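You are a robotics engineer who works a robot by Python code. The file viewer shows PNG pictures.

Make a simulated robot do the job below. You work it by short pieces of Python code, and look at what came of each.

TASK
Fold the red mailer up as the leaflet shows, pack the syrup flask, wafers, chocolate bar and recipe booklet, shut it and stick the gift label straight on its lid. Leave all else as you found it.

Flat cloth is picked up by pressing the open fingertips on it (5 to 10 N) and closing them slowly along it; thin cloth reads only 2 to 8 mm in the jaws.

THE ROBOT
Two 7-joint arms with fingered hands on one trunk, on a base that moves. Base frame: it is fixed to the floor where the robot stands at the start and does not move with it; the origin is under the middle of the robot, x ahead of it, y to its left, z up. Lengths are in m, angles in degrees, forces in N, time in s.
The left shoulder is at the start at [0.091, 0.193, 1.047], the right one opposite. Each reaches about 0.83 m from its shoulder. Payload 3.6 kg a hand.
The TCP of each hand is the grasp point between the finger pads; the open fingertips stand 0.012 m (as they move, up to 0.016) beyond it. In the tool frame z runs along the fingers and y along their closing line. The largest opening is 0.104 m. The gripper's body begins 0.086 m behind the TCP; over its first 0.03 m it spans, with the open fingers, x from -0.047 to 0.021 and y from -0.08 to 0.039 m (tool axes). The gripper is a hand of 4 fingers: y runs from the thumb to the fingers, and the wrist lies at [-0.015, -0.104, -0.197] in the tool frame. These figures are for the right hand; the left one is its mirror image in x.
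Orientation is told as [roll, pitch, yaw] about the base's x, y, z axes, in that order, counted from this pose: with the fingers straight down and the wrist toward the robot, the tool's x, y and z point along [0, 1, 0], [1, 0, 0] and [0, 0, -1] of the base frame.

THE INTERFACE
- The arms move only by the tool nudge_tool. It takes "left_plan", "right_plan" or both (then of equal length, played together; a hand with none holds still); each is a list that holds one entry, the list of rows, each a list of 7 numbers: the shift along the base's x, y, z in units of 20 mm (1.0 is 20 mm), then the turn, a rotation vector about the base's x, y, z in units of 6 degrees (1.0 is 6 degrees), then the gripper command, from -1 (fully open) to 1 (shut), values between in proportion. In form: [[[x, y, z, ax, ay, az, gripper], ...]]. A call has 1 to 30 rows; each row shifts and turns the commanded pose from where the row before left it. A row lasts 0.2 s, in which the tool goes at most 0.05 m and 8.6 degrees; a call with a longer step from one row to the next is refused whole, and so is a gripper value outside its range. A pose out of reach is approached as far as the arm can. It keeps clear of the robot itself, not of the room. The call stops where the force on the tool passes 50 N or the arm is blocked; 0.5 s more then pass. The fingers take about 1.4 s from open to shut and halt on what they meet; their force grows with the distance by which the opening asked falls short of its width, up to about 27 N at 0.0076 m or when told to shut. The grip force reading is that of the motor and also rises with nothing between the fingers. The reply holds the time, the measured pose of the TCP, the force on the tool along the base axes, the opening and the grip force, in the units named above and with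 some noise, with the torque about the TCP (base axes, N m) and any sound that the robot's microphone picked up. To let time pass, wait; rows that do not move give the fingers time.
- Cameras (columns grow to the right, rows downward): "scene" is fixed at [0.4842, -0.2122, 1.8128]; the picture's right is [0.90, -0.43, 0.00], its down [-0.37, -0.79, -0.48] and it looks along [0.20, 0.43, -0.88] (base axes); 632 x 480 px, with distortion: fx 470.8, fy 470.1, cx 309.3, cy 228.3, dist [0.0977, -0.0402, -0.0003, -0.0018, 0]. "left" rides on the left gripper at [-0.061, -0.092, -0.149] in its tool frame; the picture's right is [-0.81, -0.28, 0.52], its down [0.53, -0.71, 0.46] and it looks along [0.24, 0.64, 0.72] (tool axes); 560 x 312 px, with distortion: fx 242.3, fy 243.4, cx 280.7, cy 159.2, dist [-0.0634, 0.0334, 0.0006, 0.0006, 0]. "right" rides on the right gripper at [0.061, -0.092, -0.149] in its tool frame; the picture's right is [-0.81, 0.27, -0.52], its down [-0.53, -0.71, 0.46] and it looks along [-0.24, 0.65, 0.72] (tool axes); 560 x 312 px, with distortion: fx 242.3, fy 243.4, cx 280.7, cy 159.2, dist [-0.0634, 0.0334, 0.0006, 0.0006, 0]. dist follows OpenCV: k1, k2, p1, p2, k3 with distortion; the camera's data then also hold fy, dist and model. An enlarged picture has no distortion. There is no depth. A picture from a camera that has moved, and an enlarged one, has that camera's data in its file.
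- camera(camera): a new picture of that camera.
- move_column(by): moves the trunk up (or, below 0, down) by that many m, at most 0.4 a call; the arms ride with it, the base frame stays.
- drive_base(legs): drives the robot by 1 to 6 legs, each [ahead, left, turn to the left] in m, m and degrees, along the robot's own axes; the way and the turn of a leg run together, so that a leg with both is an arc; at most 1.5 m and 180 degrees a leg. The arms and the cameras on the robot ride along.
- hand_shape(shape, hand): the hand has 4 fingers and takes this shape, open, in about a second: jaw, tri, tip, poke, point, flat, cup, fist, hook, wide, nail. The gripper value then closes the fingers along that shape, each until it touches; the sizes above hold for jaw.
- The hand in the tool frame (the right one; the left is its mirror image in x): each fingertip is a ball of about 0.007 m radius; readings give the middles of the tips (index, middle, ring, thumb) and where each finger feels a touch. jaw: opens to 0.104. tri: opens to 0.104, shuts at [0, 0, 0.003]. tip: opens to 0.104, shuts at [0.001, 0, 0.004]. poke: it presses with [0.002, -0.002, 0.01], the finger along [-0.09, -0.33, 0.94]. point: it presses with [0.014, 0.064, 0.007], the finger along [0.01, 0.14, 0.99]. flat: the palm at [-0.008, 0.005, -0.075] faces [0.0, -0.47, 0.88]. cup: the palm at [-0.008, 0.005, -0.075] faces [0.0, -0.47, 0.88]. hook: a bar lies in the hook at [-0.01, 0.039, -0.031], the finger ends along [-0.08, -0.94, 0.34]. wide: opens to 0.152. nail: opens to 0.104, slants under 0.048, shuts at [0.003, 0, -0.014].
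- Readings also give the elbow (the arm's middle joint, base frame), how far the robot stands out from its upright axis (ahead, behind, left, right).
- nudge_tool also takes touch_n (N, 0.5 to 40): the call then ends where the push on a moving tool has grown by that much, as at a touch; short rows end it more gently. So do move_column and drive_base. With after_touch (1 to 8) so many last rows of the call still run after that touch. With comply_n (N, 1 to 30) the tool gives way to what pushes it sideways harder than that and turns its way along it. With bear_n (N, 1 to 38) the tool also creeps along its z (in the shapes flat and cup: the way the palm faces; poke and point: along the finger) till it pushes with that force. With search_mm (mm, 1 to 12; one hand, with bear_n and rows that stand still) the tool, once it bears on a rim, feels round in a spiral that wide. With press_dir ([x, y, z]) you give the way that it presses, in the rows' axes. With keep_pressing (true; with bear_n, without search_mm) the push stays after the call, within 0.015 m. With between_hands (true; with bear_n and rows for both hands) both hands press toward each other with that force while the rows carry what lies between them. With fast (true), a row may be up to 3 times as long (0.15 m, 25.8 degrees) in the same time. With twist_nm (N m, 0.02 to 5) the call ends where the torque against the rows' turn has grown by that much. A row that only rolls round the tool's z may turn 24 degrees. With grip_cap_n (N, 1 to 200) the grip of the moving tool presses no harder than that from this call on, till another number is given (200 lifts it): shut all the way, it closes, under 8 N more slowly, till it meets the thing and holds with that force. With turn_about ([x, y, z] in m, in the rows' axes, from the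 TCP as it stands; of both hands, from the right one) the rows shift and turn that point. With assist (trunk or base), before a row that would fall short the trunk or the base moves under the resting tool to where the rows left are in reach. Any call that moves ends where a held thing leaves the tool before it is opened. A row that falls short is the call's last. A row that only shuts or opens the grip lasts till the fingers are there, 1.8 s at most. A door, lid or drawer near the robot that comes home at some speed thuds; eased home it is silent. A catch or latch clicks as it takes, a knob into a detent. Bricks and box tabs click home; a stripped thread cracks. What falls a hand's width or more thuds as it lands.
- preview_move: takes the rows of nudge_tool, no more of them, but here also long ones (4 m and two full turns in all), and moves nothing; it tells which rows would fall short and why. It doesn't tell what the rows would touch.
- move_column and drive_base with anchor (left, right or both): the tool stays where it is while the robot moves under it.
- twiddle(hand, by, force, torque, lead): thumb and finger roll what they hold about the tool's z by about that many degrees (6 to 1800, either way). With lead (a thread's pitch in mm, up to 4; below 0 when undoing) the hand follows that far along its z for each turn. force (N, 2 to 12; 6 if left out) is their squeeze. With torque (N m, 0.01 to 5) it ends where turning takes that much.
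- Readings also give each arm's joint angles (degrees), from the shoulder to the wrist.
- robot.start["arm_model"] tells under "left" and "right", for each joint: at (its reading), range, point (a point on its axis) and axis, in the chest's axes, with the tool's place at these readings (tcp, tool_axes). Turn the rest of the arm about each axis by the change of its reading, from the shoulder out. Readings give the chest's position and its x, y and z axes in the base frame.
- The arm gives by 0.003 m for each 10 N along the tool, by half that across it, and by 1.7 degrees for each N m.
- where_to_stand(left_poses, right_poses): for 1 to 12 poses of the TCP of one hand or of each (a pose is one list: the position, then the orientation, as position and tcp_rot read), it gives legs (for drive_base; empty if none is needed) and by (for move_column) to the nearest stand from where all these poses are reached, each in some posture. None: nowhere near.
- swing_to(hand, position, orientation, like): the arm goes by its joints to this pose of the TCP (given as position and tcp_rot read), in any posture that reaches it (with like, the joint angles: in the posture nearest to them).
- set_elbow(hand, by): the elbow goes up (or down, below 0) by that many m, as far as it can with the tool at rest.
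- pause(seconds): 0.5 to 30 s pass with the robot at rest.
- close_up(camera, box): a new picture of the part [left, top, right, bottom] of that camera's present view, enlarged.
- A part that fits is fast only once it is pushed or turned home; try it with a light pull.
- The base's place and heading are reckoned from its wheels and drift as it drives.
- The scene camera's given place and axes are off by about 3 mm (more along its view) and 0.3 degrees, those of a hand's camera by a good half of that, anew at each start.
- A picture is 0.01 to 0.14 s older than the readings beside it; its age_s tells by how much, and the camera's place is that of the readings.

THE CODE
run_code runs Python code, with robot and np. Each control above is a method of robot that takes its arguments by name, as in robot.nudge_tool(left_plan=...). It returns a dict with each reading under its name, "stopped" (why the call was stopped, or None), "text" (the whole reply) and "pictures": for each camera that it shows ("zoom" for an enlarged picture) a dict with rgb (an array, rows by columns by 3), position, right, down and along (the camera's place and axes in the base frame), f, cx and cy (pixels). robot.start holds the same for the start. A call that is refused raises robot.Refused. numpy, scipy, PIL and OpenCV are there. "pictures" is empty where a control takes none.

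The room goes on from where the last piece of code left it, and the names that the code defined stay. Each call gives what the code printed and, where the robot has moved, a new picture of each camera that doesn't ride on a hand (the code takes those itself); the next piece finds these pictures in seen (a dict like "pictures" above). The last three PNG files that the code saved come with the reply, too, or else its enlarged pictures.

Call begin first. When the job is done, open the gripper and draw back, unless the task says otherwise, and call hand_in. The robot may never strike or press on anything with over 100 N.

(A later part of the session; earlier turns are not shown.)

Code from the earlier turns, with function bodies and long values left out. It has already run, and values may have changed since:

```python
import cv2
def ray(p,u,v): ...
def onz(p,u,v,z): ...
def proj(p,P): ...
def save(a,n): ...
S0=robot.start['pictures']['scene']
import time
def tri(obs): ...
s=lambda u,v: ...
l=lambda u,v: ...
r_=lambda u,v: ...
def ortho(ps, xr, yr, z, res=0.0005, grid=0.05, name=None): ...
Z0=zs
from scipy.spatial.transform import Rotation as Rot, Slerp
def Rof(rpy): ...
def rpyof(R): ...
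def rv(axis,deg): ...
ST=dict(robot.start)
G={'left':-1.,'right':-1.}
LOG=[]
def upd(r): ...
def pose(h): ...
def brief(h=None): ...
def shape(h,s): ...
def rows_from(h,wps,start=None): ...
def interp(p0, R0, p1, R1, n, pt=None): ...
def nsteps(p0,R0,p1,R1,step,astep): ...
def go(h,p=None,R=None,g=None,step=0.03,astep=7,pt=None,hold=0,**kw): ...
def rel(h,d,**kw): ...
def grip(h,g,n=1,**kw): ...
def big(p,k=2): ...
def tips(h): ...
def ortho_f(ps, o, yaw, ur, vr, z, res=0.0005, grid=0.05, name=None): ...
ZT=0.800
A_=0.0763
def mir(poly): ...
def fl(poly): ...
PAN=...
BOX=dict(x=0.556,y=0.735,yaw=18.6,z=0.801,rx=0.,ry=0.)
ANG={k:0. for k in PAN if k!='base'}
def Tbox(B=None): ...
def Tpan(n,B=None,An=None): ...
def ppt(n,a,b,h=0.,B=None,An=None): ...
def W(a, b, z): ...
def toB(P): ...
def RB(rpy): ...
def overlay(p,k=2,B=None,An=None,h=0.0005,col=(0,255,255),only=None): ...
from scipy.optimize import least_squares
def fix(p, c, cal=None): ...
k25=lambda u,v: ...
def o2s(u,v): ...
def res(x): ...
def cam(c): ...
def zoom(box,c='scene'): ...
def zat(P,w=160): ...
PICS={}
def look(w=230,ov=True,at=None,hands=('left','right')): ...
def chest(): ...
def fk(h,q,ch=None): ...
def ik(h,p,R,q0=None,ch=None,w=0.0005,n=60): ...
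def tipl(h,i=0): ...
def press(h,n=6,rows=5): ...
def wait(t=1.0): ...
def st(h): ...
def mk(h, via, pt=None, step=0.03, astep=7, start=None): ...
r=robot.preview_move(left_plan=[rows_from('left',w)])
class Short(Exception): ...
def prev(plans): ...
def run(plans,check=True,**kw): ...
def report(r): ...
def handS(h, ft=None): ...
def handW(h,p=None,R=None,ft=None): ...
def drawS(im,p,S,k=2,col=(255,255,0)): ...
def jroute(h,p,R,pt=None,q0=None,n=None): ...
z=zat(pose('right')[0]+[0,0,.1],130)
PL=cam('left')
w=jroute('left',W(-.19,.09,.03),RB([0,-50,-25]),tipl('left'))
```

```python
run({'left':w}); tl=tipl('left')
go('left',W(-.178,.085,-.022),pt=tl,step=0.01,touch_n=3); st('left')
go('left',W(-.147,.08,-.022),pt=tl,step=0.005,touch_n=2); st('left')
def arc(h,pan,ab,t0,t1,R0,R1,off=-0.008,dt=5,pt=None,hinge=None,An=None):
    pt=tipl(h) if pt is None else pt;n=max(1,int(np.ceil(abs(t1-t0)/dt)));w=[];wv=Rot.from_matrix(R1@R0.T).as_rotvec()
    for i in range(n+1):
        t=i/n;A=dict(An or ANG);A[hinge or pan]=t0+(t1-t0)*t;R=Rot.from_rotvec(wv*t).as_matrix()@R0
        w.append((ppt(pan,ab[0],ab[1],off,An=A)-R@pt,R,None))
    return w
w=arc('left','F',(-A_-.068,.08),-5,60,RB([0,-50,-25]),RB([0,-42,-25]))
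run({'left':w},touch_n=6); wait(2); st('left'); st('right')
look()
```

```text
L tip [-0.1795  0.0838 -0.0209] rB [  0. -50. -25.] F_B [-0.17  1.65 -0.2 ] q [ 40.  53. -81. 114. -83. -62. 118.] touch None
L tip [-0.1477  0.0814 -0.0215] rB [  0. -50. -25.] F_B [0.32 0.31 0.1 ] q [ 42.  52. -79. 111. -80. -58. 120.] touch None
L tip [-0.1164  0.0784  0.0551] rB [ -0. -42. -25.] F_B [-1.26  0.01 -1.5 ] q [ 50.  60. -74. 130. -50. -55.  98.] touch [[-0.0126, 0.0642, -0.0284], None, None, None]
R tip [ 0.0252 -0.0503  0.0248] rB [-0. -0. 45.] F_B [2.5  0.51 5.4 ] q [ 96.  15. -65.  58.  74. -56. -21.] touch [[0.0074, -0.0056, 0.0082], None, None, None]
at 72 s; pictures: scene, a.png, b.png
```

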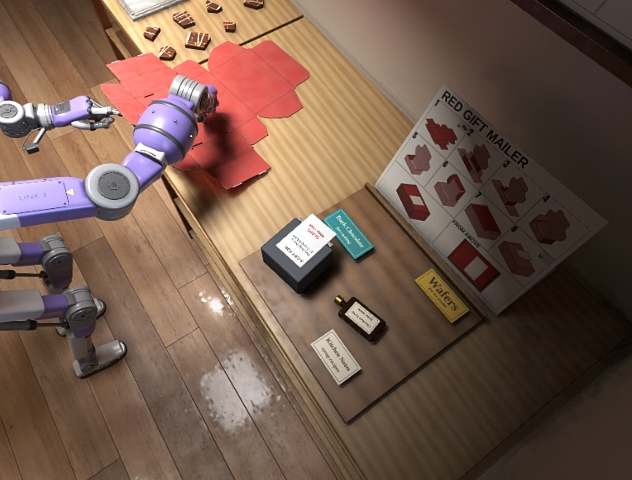

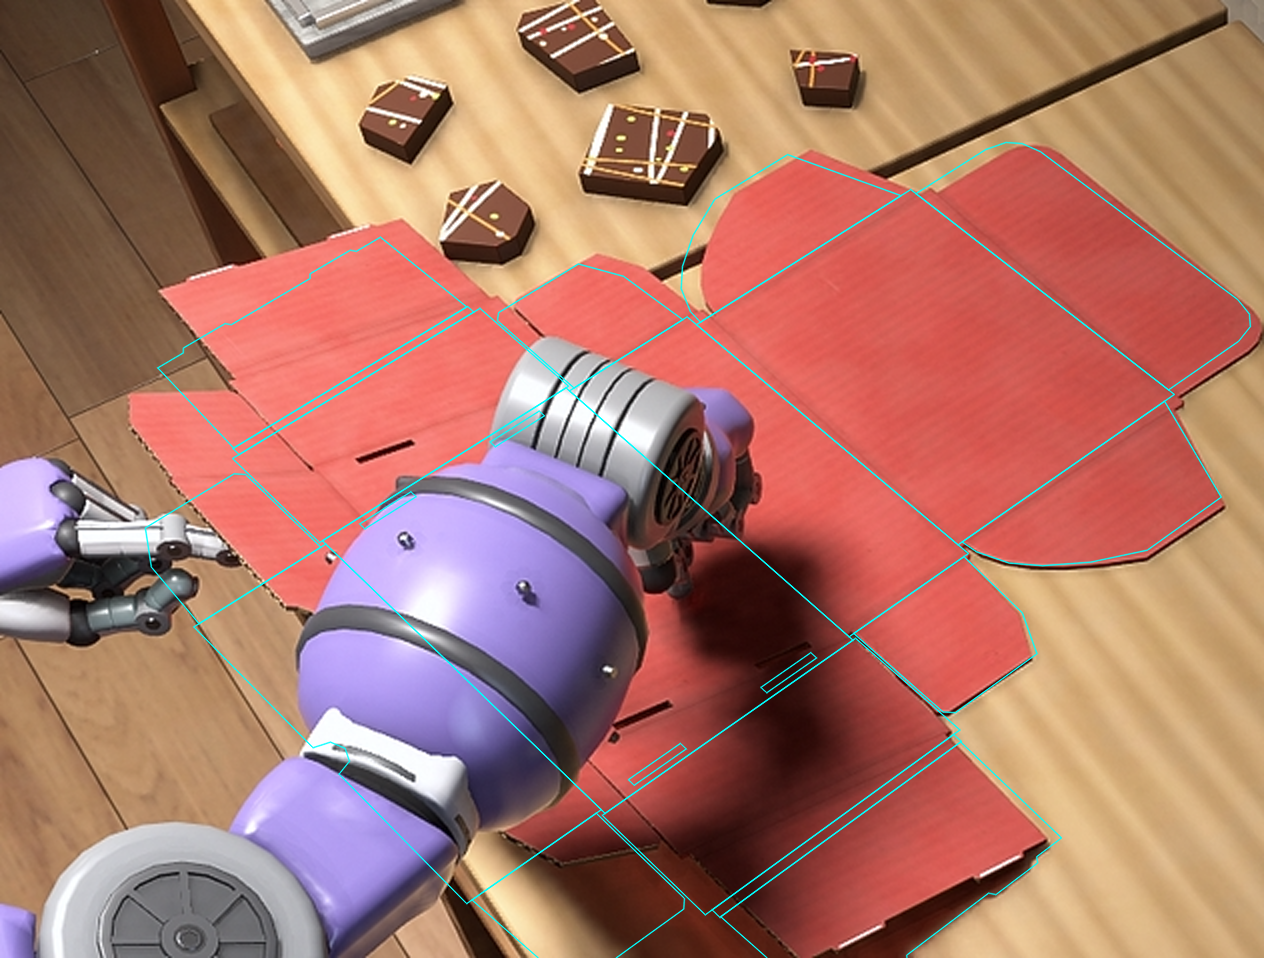

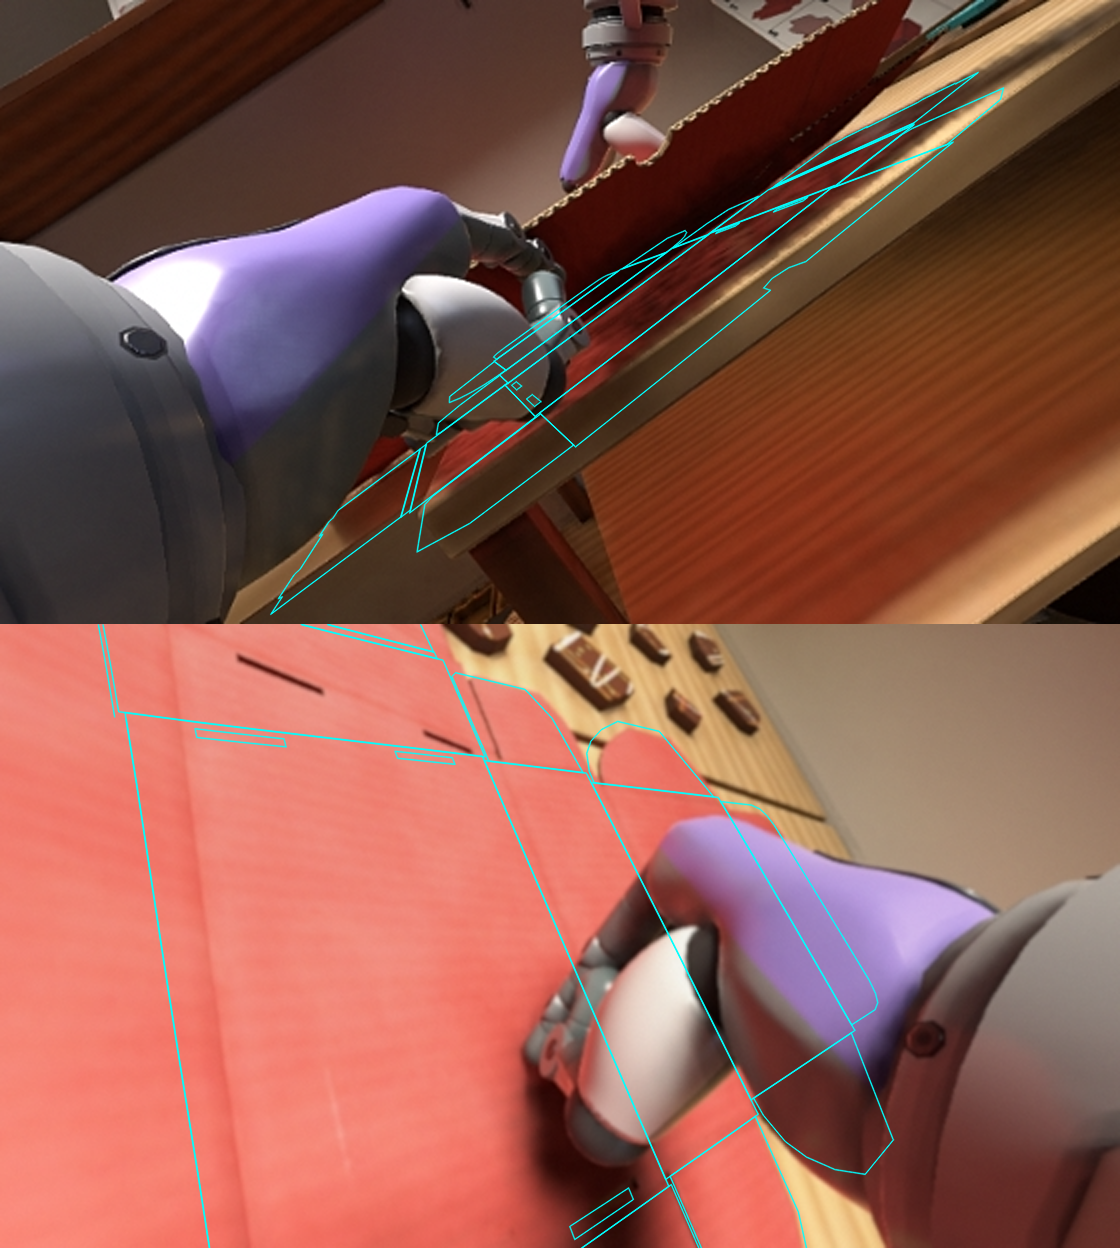

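```python
go('left',W(-.15,.08,.01),pt=tl,step=0.008); go('left',W(-.19,.08,-.01),pt=tl,step=0.008); wait(2); st('left'); st('right')
rel('right',[0,0,0.08],step=0.02); wait(1); look()
```

```text
L tip [-0.1904  0.0795 -0.0107] rB [ -0. -42. -25.] F_B [-0.28  0.73  0.3 ] q [ 40.  56. -81. 125. -70. -61. 106.] touch None
R tip [ 0.0239 -0.0539  0.01  ] rB [-0. -0. 45.] F_B [0.22 0.03 5.  ] q [ 95.  16. -65.  58.  73. -56. -22.] touch [[0.0066, -0.0077, 0.0089], None, None, None]
at 80 s; pictures: scene, a.png, b.png
```

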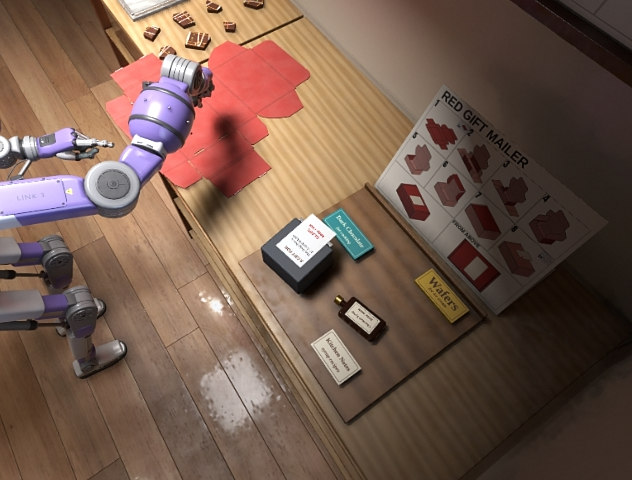

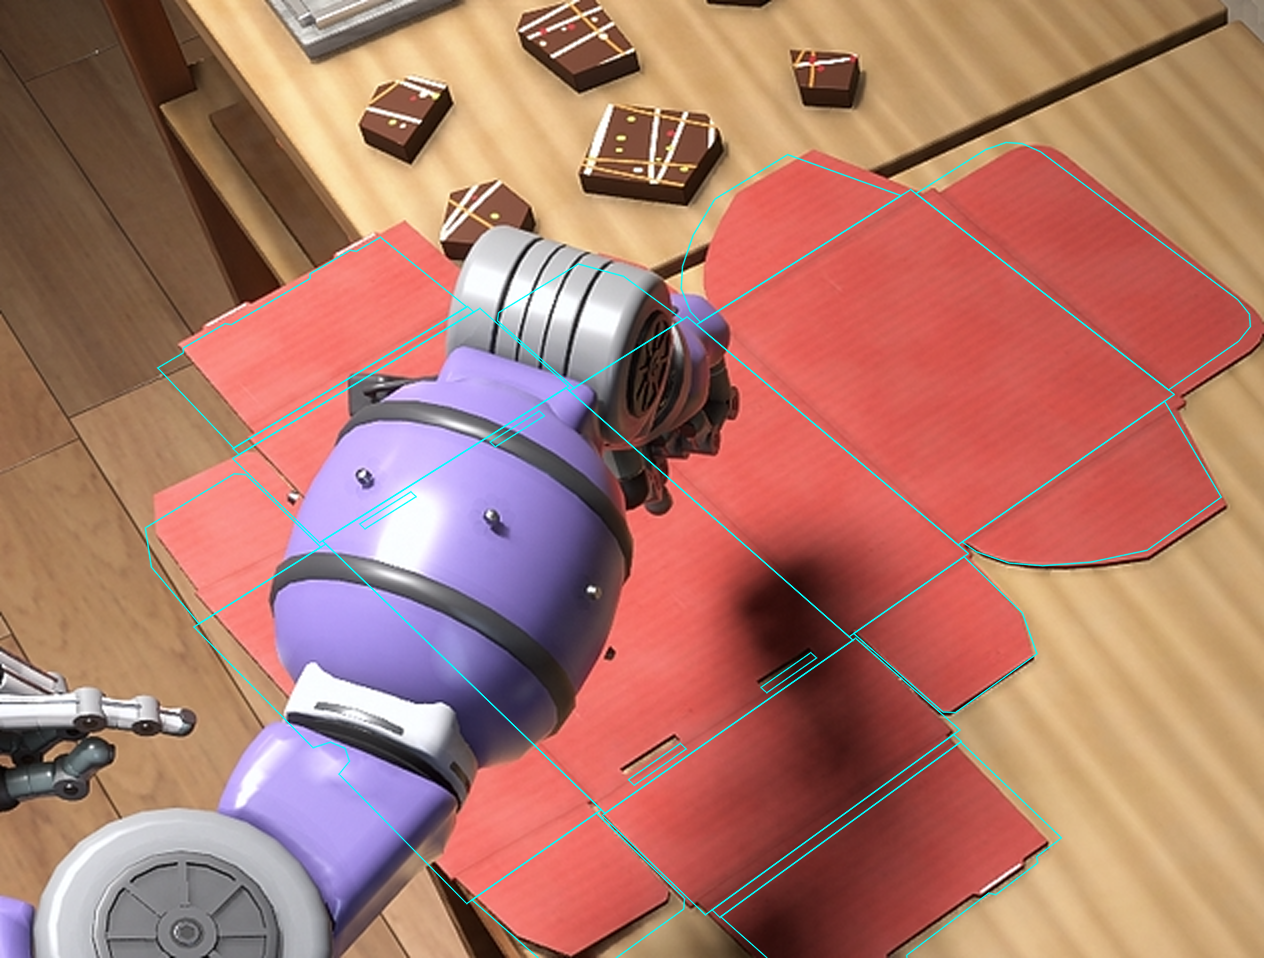

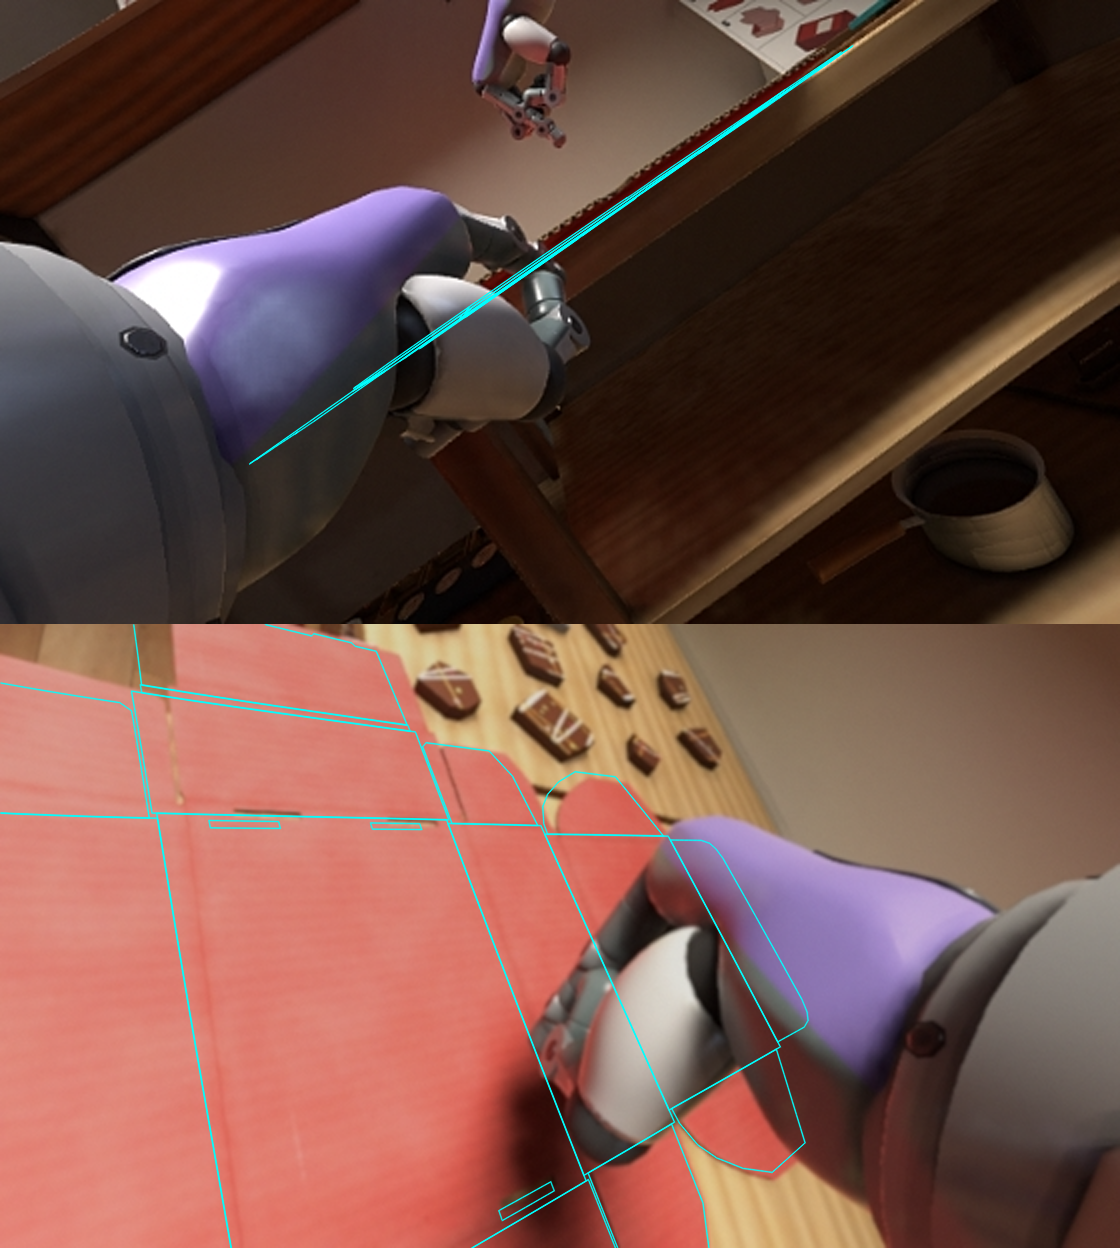

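```python
from scipy.ndimage import map_coordinates
from matplotlib.path import Path as MPath
```

```text
Traceback (most recent call last):
  File "code20", line 2, in <module>
    from matplotlib.path import Path as MPath
ModuleNotFoundError: No module named 'matplotlib'
at 80 s; pictures: none, as the robot has not moved
```

```python
from scipy.ndimage import map_coordinates
def inpoly(P,poly):
    x,y=P[:,0],P[:,1];c=np.zeros(len(P),bool);n=len(poly)
    for i in range(n):
        (x1,y1),(x2,y2)=poly[i],poly[(i+1)%n]
        if y1==y2: continue
        c^=((y1>y)!=(y2>y))&(x<(x2-x1)*(y-y1)/(y2-y1)+x1)
    return c
def allT(B=None,An=None):
    An=An or ANG;T={'base':Tbox(B)}
    for n,(par,pt,ax,_) in PAN.items():
        if par is None: continue
        t=np.radians(An[n]);a=np.array([ax[0],ax[1],0.]);K=np.array([[0,0,a[1]],[0,0,-a[0]],[-a[1],a[0],0]])
        R=np.eye(3)+np.sin(t)*K+(1-np.cos(t))*K@K;o=np.array([pt[0],pt[1],0.]);M=np.eye(4);M[:3,:3]=R;M[:3,3]=o-R@o;T[n]=T[par]@M
    return T
def onhinge(n,q):
    _,pt,ax,_=PAN[n]; return abs((q[0]-pt[0])*ax[1]-(q[1]-pt[1])*ax[0])<1e-4
EDG=[] # (panel,a,b,ta,tb,hinge name or None)
for n,(par,pt,ax,poly) in PAN.items():
    kids=[k for k in PAN if PAN[k][0]==n]
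    for i in range(len(poly)):
        p,q=np.array(poly[i]),np.array(poly[(i+1)%len(poly)]);L=np.linalg.norm(q-p)
        if L<.007: continue
        if any(onhinge(k,p) and onhinge(k,q) for k in kids): continue
        hg=n if par and onhinge(n,p) and onhinge(n,q) else None
        m=max(1,int(L/.007))
        for t in (np.arange(m)+.5)/m: EDG.append((n,*(p+(q-p)*t),*((q-p)/L),hg))
EN=np.array([e[0] for e in EDG]);EP=np.array([e[1:3] for e in EDG]);ET=np.array([e[3:5] for e in EDG]);EH=[e[5] for e in EDG]
def epts(T,idx,d=0.):
    out=np.zeros((len(idx),3));q=EP[idx]+d*ET[idx]
    for n in PAN:
        m=EN[idx]==n
        if m.any(): out[m]=q[m]@T[n][:3,:2].T+T[n][:3,3]
    return out
def armS(h):
    _,_,pts,_=fk(h,ST[h+'_joint angles']);S=[]
    for a,b,r in((pts[1],pts[3],.06),(pts[3],pts[5],.055)):
        for t in np.linspace(0,1,8):S.append(list(a+(b-a)*t)+[r])
    S.append(list(pts[5]+(pts[3]-pts[5])*.3)+[.065])
    return np.array(S)
def robotS(): return np.vstack([handW('left'),handW('right'),armS('left'),armS('right')])
def visible(p,P,names,T,RS):
    o=p['position'];D=P-o;L=np.linalg.norm(D,axis=1);U=D/L[:,None];vis=(U@p['along'])>.55
    for n in PAN:
        Ti=np.linalg.inv(T[n]);ol=Ti[:3,:3]@o+Ti[:3,3];ul=U@Ti[:3,:3].T
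        t=-ol[2]/np.where(abs(ul[:,2])<1e-9,1e-9,ul[:,2]);q=ol[:2]+ul[:,:2]*t[:,None]
        vis&=~((t>0)&(t<L-.006)&(names!=n)&inpoly(q,PAN[n][3]))
    if RS is not None:
        C=RS[:,:3]-o;keep=np.linalg.norm(C,axis=1)>RS[:,3]+.004;C=C[keep];r=RS[keep,3]
        t=U@C.T;d2=(C**2).sum(1)[None]-t**2
        vis&=~((d2<(r+.002)**2)&(t>0)&(t<L[:,None])).any(1)
    return vis
def redness(c): return (c[...,0]-np.maximum(c[...,1],c[...,2]*.9))/(c[...,0]+12)-1.2*np.abs(c[...,1]-c[...,2])/(c[...,0]+12)
def fit(pics,free,rad=(.012,.008,.005,.003,.002),verbose=True,ties={}):
    def unpack(x):
        B=dict(BOX);An=dict(ANG)
        for k,v in zip(free,x):
            if k in('x','y','z'):B[k]=v/1000
            elif k in B:B[k]=v
            else:An[k]=v
        for k,f in ties.items(): An[k]=f(An)
        return B,An
    x0=np.array([BOX[k]*1000 if k in('x','y','z') else BOX[k] if k in BOX else ANG[k] for k in free],float);x=x0.copy()
    for rd in rad:
        B,An=unpack(x);T=allT(B,An);ms=[]
        ok=np.array([h is None or abs(An[h])>30 for h in EH]);idx0=np.where(ok)[0]
        for p in pics:
            if 'f32' not in p: p['f32']=cv2.GaussianBlur(p['rgb'].astype(np.float32),(0,0),.7)
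            P=epts(T,idx0);v=visible(p,P,EN[idx0],T,p.get('RS'));idx=idx0[v];P=P[v]
            if len(idx)==0: continue
            uv=proj(p,P);tg=proj(p,epts(T,idx,.001))-uv;tg/=np.linalg.norm(tg,axis=1)[:,None]+1e-9;nr=np.c_[-tg[:,1],tg[:,0]]
            sc=p['f']/np.linalg.norm(P-p['position'],axis=1);R_=np.maximum(rd*sc,2.0)
            s=np.linspace(-1,1,41)[None]*R_[:,None]
            def samp(ds):
                acc=0
                for dt in(-1.5,0,1.5):
                    q=uv[:,None]+(s+ds)[...,None]*nr[:,None]+dt*tg[:,None]
                    acc=acc+cv2.remap(p['f32'],q[...,0].astype(np.float32),q[...,1].astype(np.float32),cv2.INTER_LINEAR,borderMode=cv2.BORDER_REPLICATE)
                return acc/3
            c1,c2=samp(-1.2),samp(1.2);r1,r2=redness(samp(-2.5)),redness(samp(2.5))
            g=np.linalg.norm(c1-c2,axis=-1)/(60+.3*np.maximum(c1[...,0],c2[...,0]))*(np.maximum(r1,r2)>.2)*(1+3*np.abs(np.clip(r1,0,.35)-np.clip(r2,0,.35)))
            g2=g*np.exp(-.7*np.linspace(-1,1,41)**2);j=g2.argmax(1);ii=np.arange(len(j))
            Hh,Ww=p['rgb'].shape[:2]
            good=(g[ii,j]>.08)&(j>0)&(j<40)&(uv[:,0]>3)&(uv[:,0]<Ww-4)&(uv[:,1]>3)&(uv[:,1]<Hh-4)
            tgt=uv+s[ii,j][:,None]*nr
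            ms.append((p,idx[good],tgt[good],nr[good],np.sqrt(np.minimum(g[ii,j][good],.5)/.5)/np.maximum(sc[good]*.001,1.)))
        def f(x):
            T=allT(*unpack(x))
            return np.concatenate([((proj(p,epts(T,i))-t)*n).sum(1)*w for p,i,t,n,w in ms if len(i)]+[(x-x0)*.03])
        sol=least_squares(f,x,loss='cauchy',f_scale=max(rd*1000/4,.6),max_nfev=8,diff_step=None);x=sol.x
    B,An=unpack(x);BOX.update(B);ANG.update(An)
    cnt={}
    for p,i,t,n,w in ms:
        for k in EN[i]: cnt[k]=cnt.get(k,0)+1
    if verbose: print('fit',{k:(round(float(v),1),cnt.get(k,'')) if k in ANG else round(float(v),1) for k,v in zip(free,x)},'med',round(float(np.median(np.abs(sol.fun))),2))
def overlay(p,k=2,B=None,An=None,col=(0,255,255),**kw):
    im=big(p,k).copy();T=allT(B,An);idx=np.arange(len(EDG));P=epts(T,idx);v=visible(p,P,EN,T,None)
    a=(proj(p,epts(T,idx,-.0022)[v])+.5)*k-.5;b=(proj(p,epts(T,idx,.0022)[v])+.5)*k-.5
    for u,w in zip(a,b):
        if np.abs(u).max()<5000: cv2.line(im,tuple(np.round(u*16).astype(int).tolist()),tuple(np.round(w*16).astype(int).tolist()),col,1,cv2.LINE_AA,4)
    return im
def snap(w=230,at=None,hands=('left','right')):
    PICS.clear();PICS['scene']=zat(W(0.04,0,0.05) if at is None else at,w)
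    for h in hands: PICS[h]=cam(h)
    RS=robotS()
    for p in PICS.values(): p['RS']=RS
def show(ov=True):
    f=(lambda p,k:overlay(p,k)) if ov else big
    ims=[f(PICS['scene'],1.77)]+[f(PICS[h],2) for h in('left','right') if h in PICS]
    ims=[cv2.resize(i,(1120,i.shape[0])) if i.shape[1]!=1120 else i for i in ims]
    save(ims[0],'a.png')
    if len(ims)>1: save(np.vstack(ims[1:]),'b.png')
def look(free=None,w=230,at=None,hands=('left','right'),ov=True,**kw):
    snap(w,at,hands)
    if free: fit(list(PICS.values()),free,**kw)
    show(ov)
XY=['x','y','yaw']
t0=time.time();BOX['x']+=.006;BOX['yaw']-=2
look(XY+['F']);print(time.time()-t0)
```

```text
fit {'x': 562.7, 'y': 731.5, 'yaw': 16.5, 'F': (6.3, 26)} med 0.4
4.315447807312012
at 80 s; pictures: a.png, b.png
```

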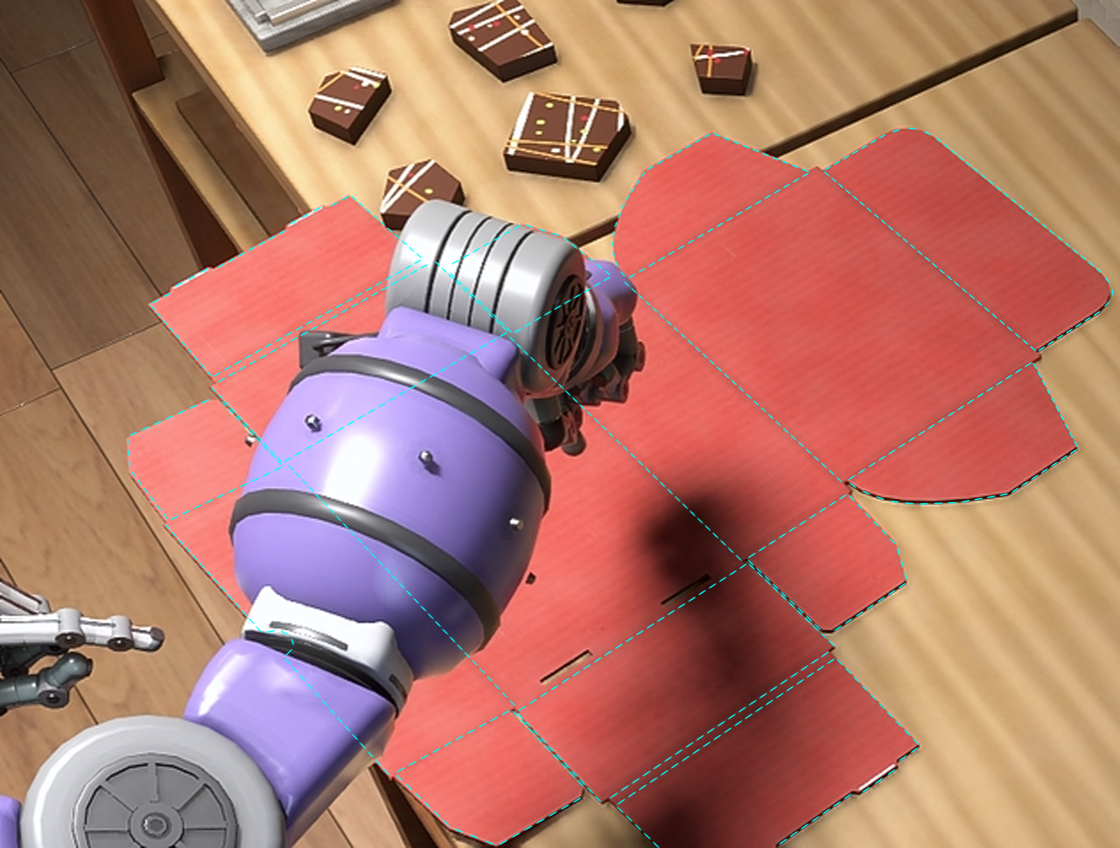

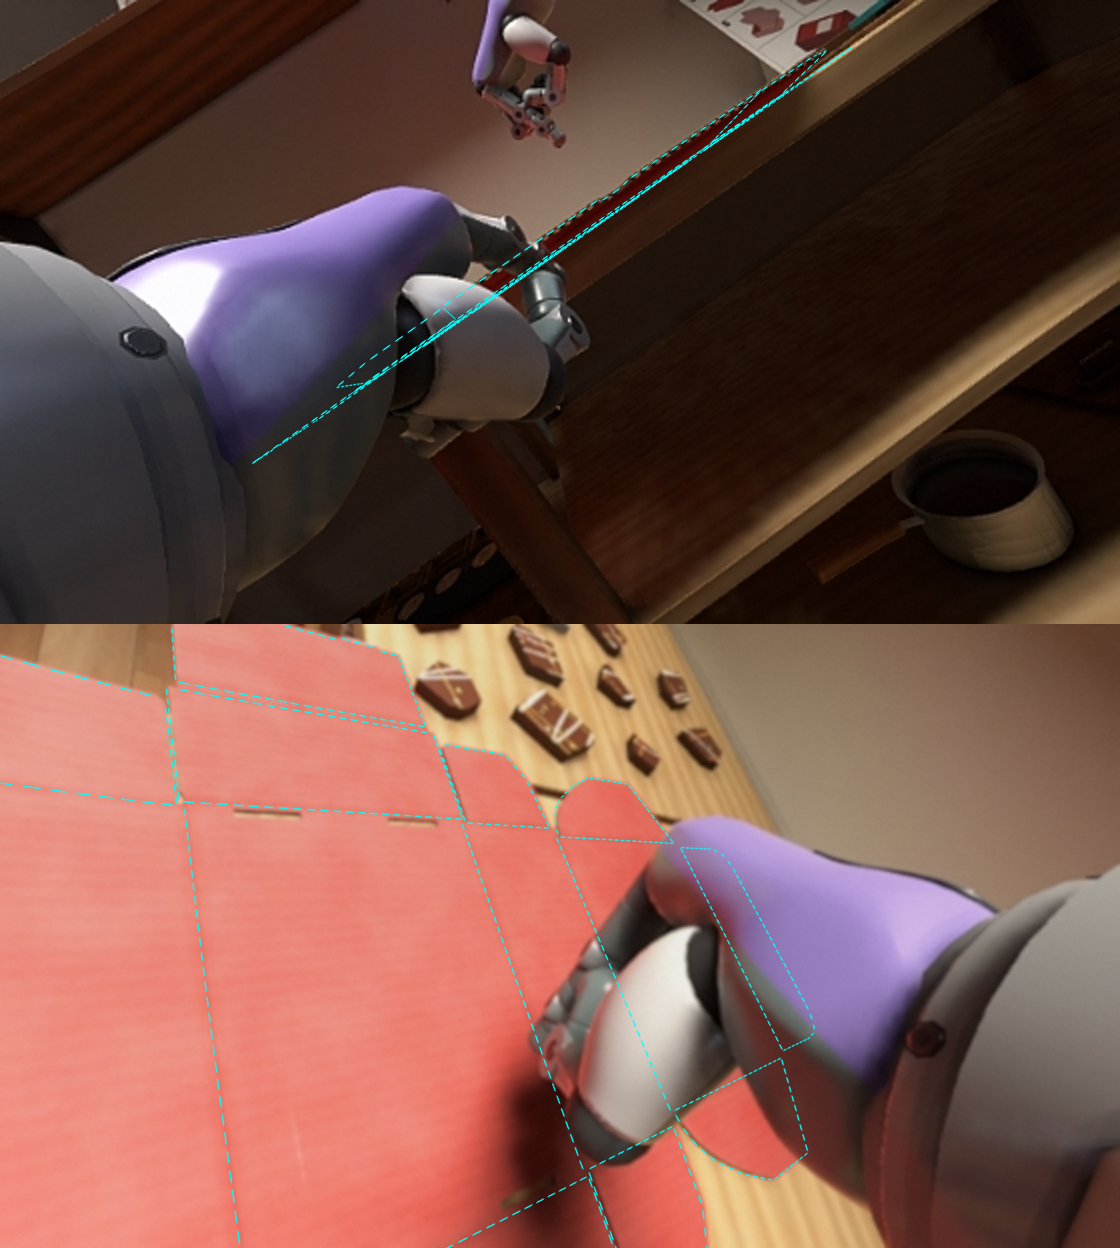

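```python
ortho_f([fix(S0,'scene')]+[fix(z,'scene') for z in Z0],(0.45,0.60),9.2,(-0.15,0.65),(-0.85,0.5),0.800,0.0008,0.05,name='a.png');
```

```text
at 80 s; pictures: a.png
```

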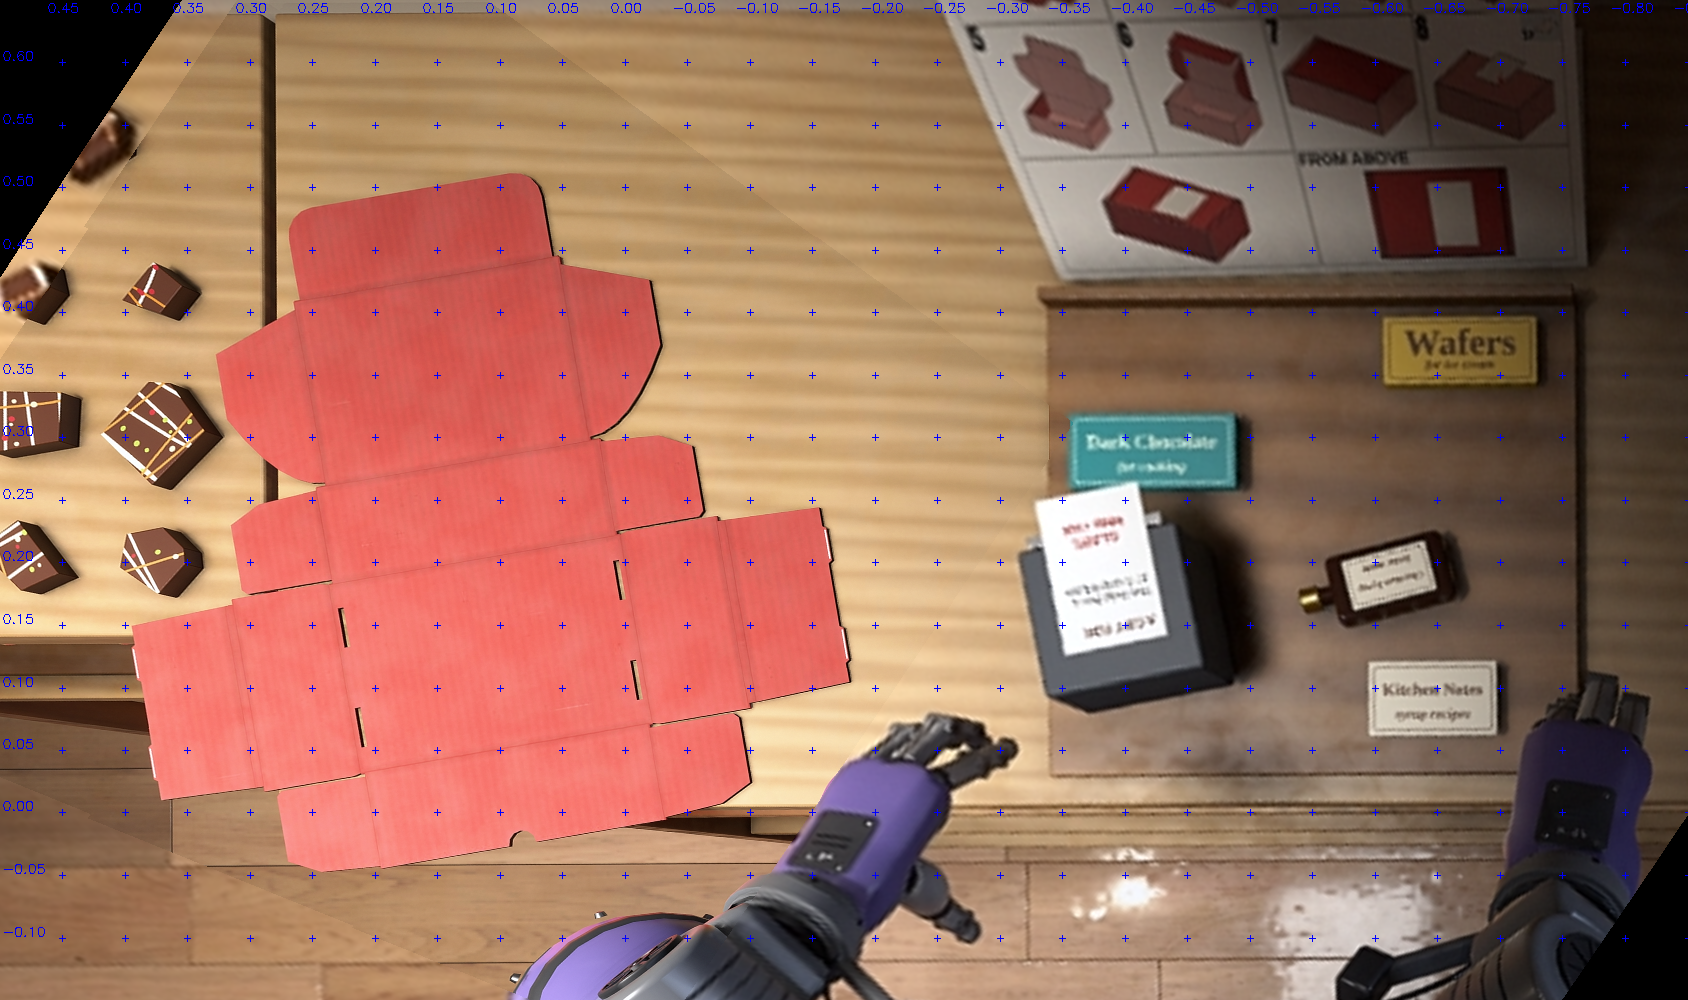

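```python
TO=np.array([0.45,0.60]);TY=9.3
def WT(A,B,z=0): 
    c,s=np.cos(np.radians(TY)),np.sin(np.radians(TY));return np.array([TO[0]+c*A-s*B,TO[1]+s*A+c*B,ZT+z])
def toT(P):
    c,s=np.cos(np.radians(TY)),np.sin(np.radians(TY));d=np.array(P[:2])-TO;return np.array([c*d[0]+s*d[1],-s*d[0]+c*d[1],P[2]-ZT])
def RT(rpy): return rv([0,0,1],TY)@Rof(rpy)
def down(h,p,R=None,pt=None,n=2.,over=0.006,above=0.015,**kw):
    go(h,np.array(p)+[0,0,above],R,pt=pt); return go(h,np.array(p)-[0,0,over],pt=pt,step=0.0025,touch_n=n,**kw)
def drag(h,x,y,yaw,step=0.008,**kw):
    # move the box frame with the pressing hand
    p0,R0=pose(h);c0=np.array([BOX['x'],BOX['y'],p0[2]]);c1=np.array([x,y,p0[2]]);dy=yaw-BOX['yaw']
    n=int(max(np.linalg.norm(c1-c0)/step,abs(dy)/2.5,1))+1;w=[]
    for t in np.linspace(0,1,n+1)[1:]:
        Rz=rv([0,0,1],dy*t);w.append((c0+(c1-c0)*t+Rz@(p0-c0),Rz@R0,None))
    r=run({h:w},**kw);BOX.update(x=x,y=y,yaw=yaw);return r
go('left',WT(-.12,.22,.03),pt=tl)
shape('right','jaw');grip('right',-0.6)
down('right',W(0,-.02,.012),RB([0,0,55]));st('right');print(ST['right_fingertips'])
r=upd(robot.nudge_tool(right_plan=[[[0,0,0,0,0,0,G['right']]]*6],bear_n=8));report(r);st('right');print(ST['right_fingertips'])
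wait(1);st('right')
```

```text
STOPPED: stopped in row 8 (right hand): the force on the tool changed by as much as was asked; the commanded 
R tip [0.023  0.0222 0.0113] rB [ 0. -0. 55.] F_B [-0.06 -0.19  2.3 ] q [ 94.  16. -66.  64.  74. -58. -24.] touch [None, [-0.0099, 0.05, 0.0116], None, None]
[[0.0061, 0.0475, 0.0042], [-0.0108, 0.0487, 0.0031], [-0.027, 0.0492, -0.0012], [0.0002, -0.049, 0.0027]]
R tip [0.0233 0.0221 0.0102] rB [ 0. -1. 55.] F_B [-1.24  0.05  7.7 ] q [ 94.  16. -66.  64.  74. -57. -24.] touch [None, [-0.0099, 0.0485, 0.0118], None, [0.0029, -0.0539, 0.0099]]
[[0.0061, 0.0475, 0.0042], [-0.0111, 0.0478, 0.0049], [-0.027, 0.0492, -0.0012], [0.0002, -0.049, 0.0027]]
R tip [0.0233 0.0222 0.0107] rB [ 0. -1. 55.] F_B [-1.45 -0.3   8.7 ] q [ 94.  16. -66.  64.  74. -57. -24.] touch [None, [-0.0091, 0.0492, 0.0113], None, [0.0016, -0.0517, 0.0113]]
at 90 s; pictures: scene
```

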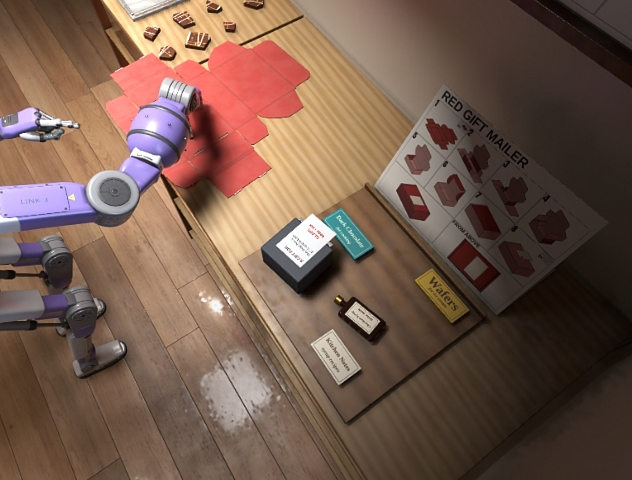

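```python
t=WT(.112,.03)
drag('right',t[0],t[1],BOX['yaw'],bear_n=7);st('right')
drag('right',t[0],t[1],TY,bear_n=7);st('right')
look(XY+['F'])
```

```text
STOPPED: stopped in row 4 (right hand): the held thing left the tool; the commanded pose is now the measured 
R tip [0.0495 0.0883 0.0109] rB [ 0.  0. 55.] F_B [ 0.2   0.67 -0.3 ] q [ 93.  18. -65.  66.  74. -59. -24.] touch None
R tip [0.0474 0.0894 0.0102] rB [ 0. -1. 55.] F_B [-2.3   0.17  6.4 ] q [ 92.  18. -65.  68.  69. -57. -14.] touch [None, [-0.0107, 0.0497, 0.0112], None, None]
fit {'x': 571.4, 'y': 647.2, 'yaw': 11.6, 'F': (8.3, 26)} med 0.53
at 92 s; pictures: scene, a.png, b.png
```

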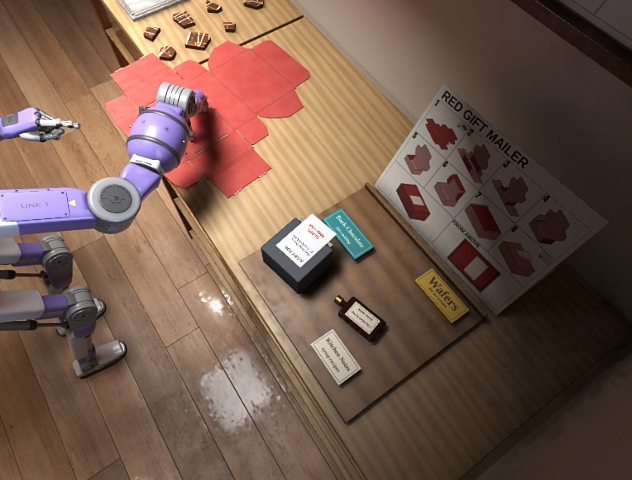

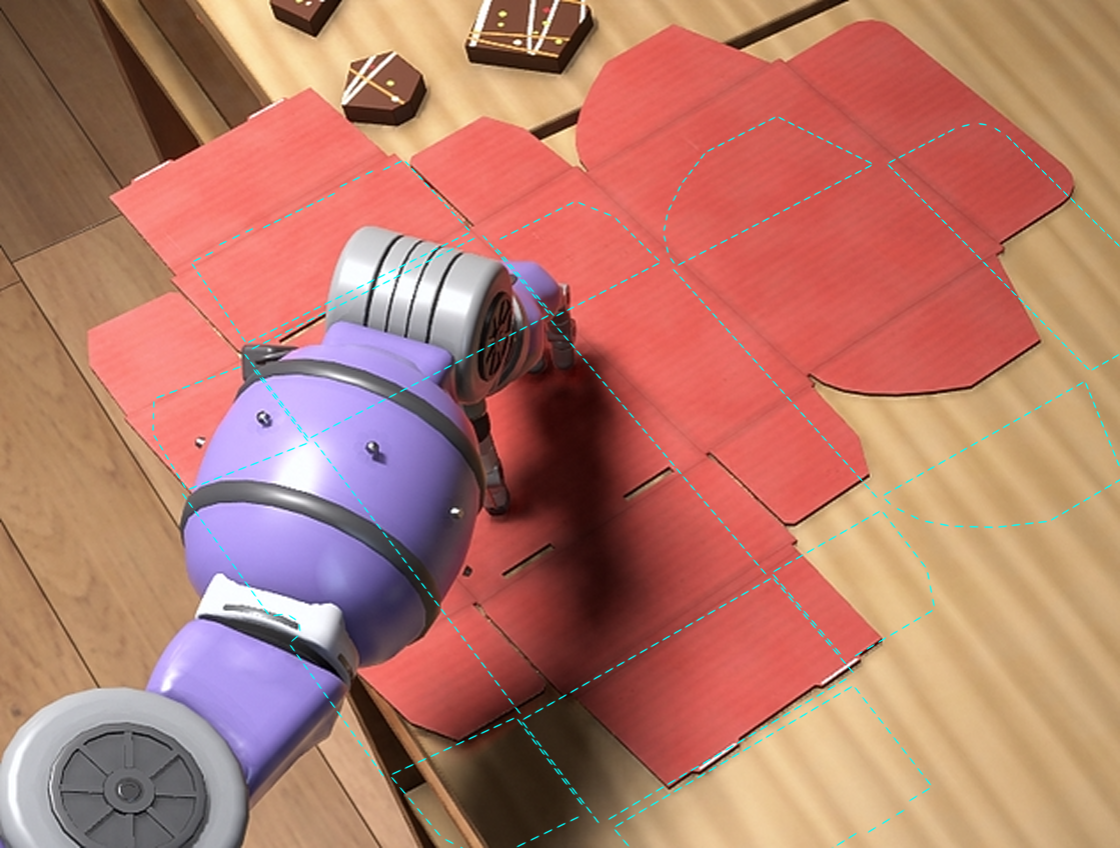

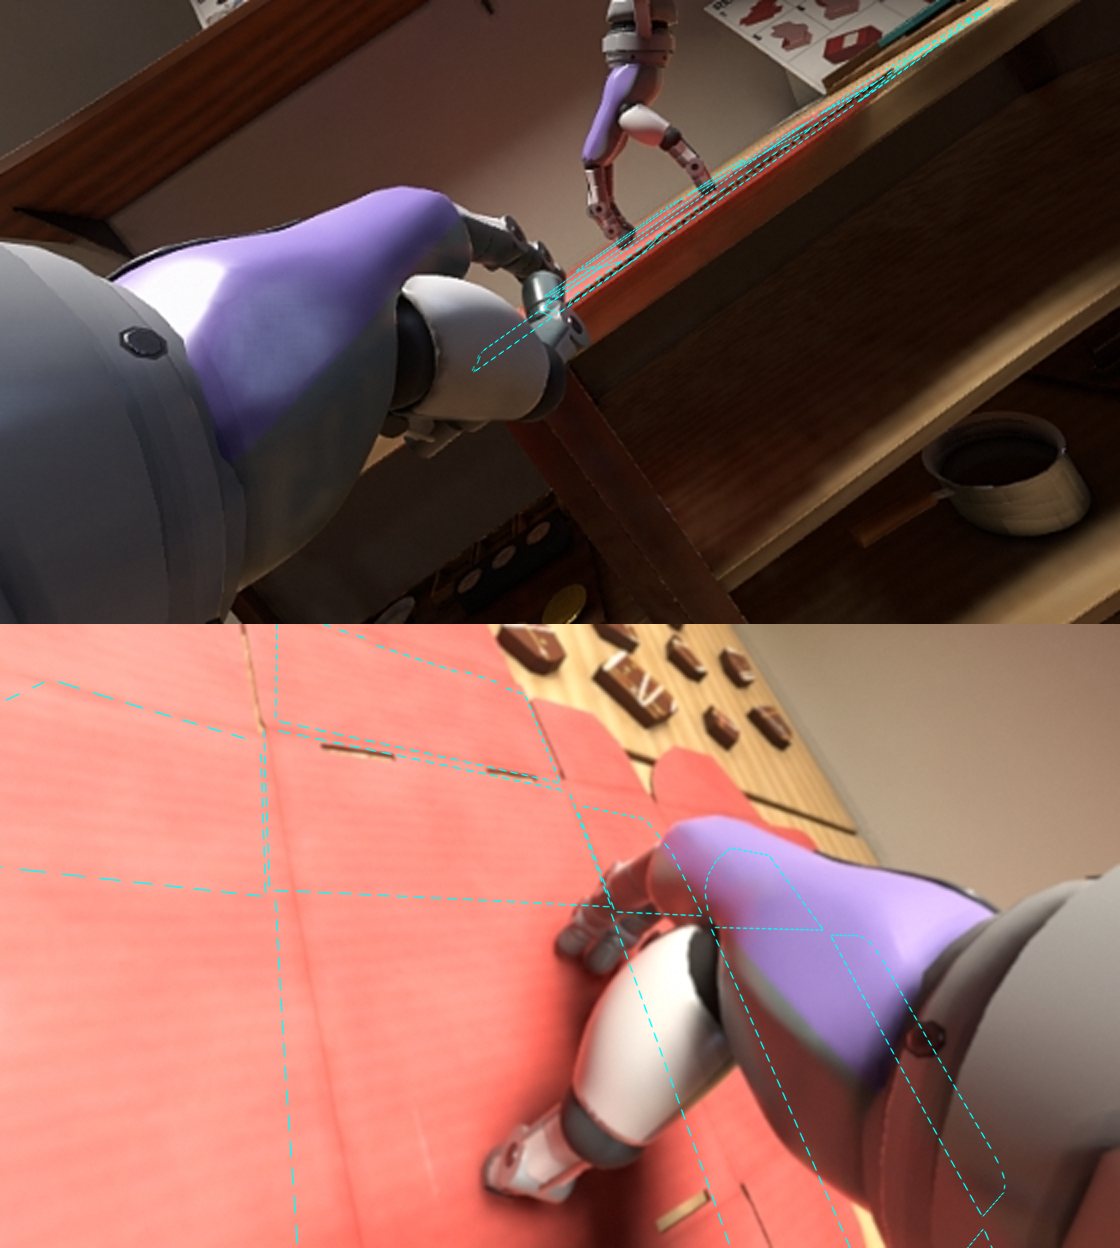

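```python
BOX.update(x=.5627,y=.7315,yaw=16.5);ANG['F']=6;fit(list(PICS.values()),XY+['F'])
rel('right',[0,0,0.06],step=0.02)
shape('right','flat');wait(1);print(ST['right_fingertips'])
tr=tipl('right',1)
for r_ in ([0,0,30],[0,10,30],[0,20,30]):
    S=handW('right',W(0.03,0,.009)-RB(r_)@tr,RB(r_));print(r_,np.sort(S[:,2]-S[:,3]-ZT)[:8], (np.array(ST['right_fingertips'])-tr)@RB(r_).T[:,2])
```

```text
fit {'x': 562.8, 'y': 731.2, 'yaw': 16.5, 'F': (7.5, 37)} med 0.4
[[0.0105, 0.0959, -0.0243], [-0.0105, 0.1058, -0.0187], [-0.0318, 0.0978, -0.0241], [0.0414, 0.0554, -0.0477]]
[0, 0, 30] [0.0015 0.0065 0.0069 0.0071 0.0116 0.0117 0.0117 0.0163] [0.0056 0.     0.0054 0.029 ]
[0, 10, 30] [0.0015 0.008  0.0082 0.0087 0.0144 0.0146 0.0146 0.0205] [0.0072 0.     0.0067 0.0373]
[0, 20, 30] [0.0015 0.0093 0.0093 0.0101 0.0167 0.0171 0.0172 0.0241] [0.0086 0.     0.0078 0.0445]
at 95 s; pictures: scene
```

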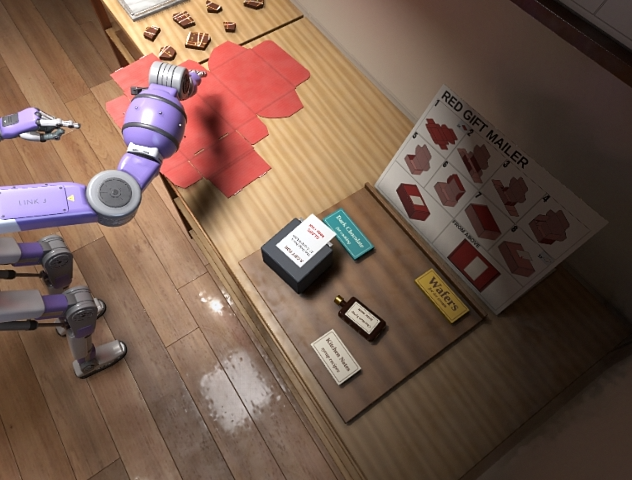

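```python
down('right',W(0.03,0.0,.009),RB([0,-5,35]),pt=tr);st('right')
r=upd(robot.nudge_tool(right_plan=[[[0,0,0,0,0,0,G['right']]]*6],bear_n=5));report(r);st('right');print(ST['right_fingertips'])
d=rv([0,0,1],BOX['yaw'])@np.array([0,-.02,0])
rel('right',d,step=0.004);st('right');wait(1);st('right');print(ST['right_fingertips'])
BOX['x']+=d[0]/2;BOX['y']+=d[1]/2
look(XY)
```

```text
STOPPED: stopped in row 8 (right hand): the force on the tool changed by as much as was asked; the commanded 
R tip [0.0091 0.0109 0.0121] rB [ 0. -5. 35.] F_B [-0.88 -0.16  2.  ] q [ 81.  31. -66.  94.  46. -52.  16.] touch [None, [-0.0104, 0.1056, -0.0134], None, None]
R tip [0.0075 0.0111 0.0098] rB [ 0. -5. 35.] F_B [-0.62 -0.34  1.7 ] q [ 80.  31. -66.  94.  46. -51.  16.] touch [None, [-0.0115, 0.1069, -0.0175], None, None]
[[0.0114, 0.0971, -0.0248], [-0.0107, 0.1076, -0.0232], [-0.0328, 0.0983, -0.0242], [0.0404, 0.0566, -0.0468]]
R tip [ 0.0069 -0.0082  0.0137] rB [ 0. -6. 35.] F_B [0.25 1.18 4.5 ] q [ 80.  34. -65.  95.  48. -50.  14.] touch [None, [-0.0114, 0.1059, -0.0141], None, None]
R tip [ 0.0071 -0.0087  0.0136] rB [ 0. -6. 35.] F_B [-1.    1.55  2.7 ] q [ 80.  34. -65.  95.  48. -50.  14.] touch [None, [-0.0113, 0.1046, -0.0152], None, None]
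[[0.0108, 0.0955, -0.0252], [-0.0117, 0.1058, -0.0197], [-0.0325, 0.0978, -0.0247], [0.0404, 0.0566, -0.0468]]
fit {'x': 562.8, 'y': 730.0, 'yaw': 16.6} med 0.47
at 103 s; pictures: scene, a.png, b.png
```

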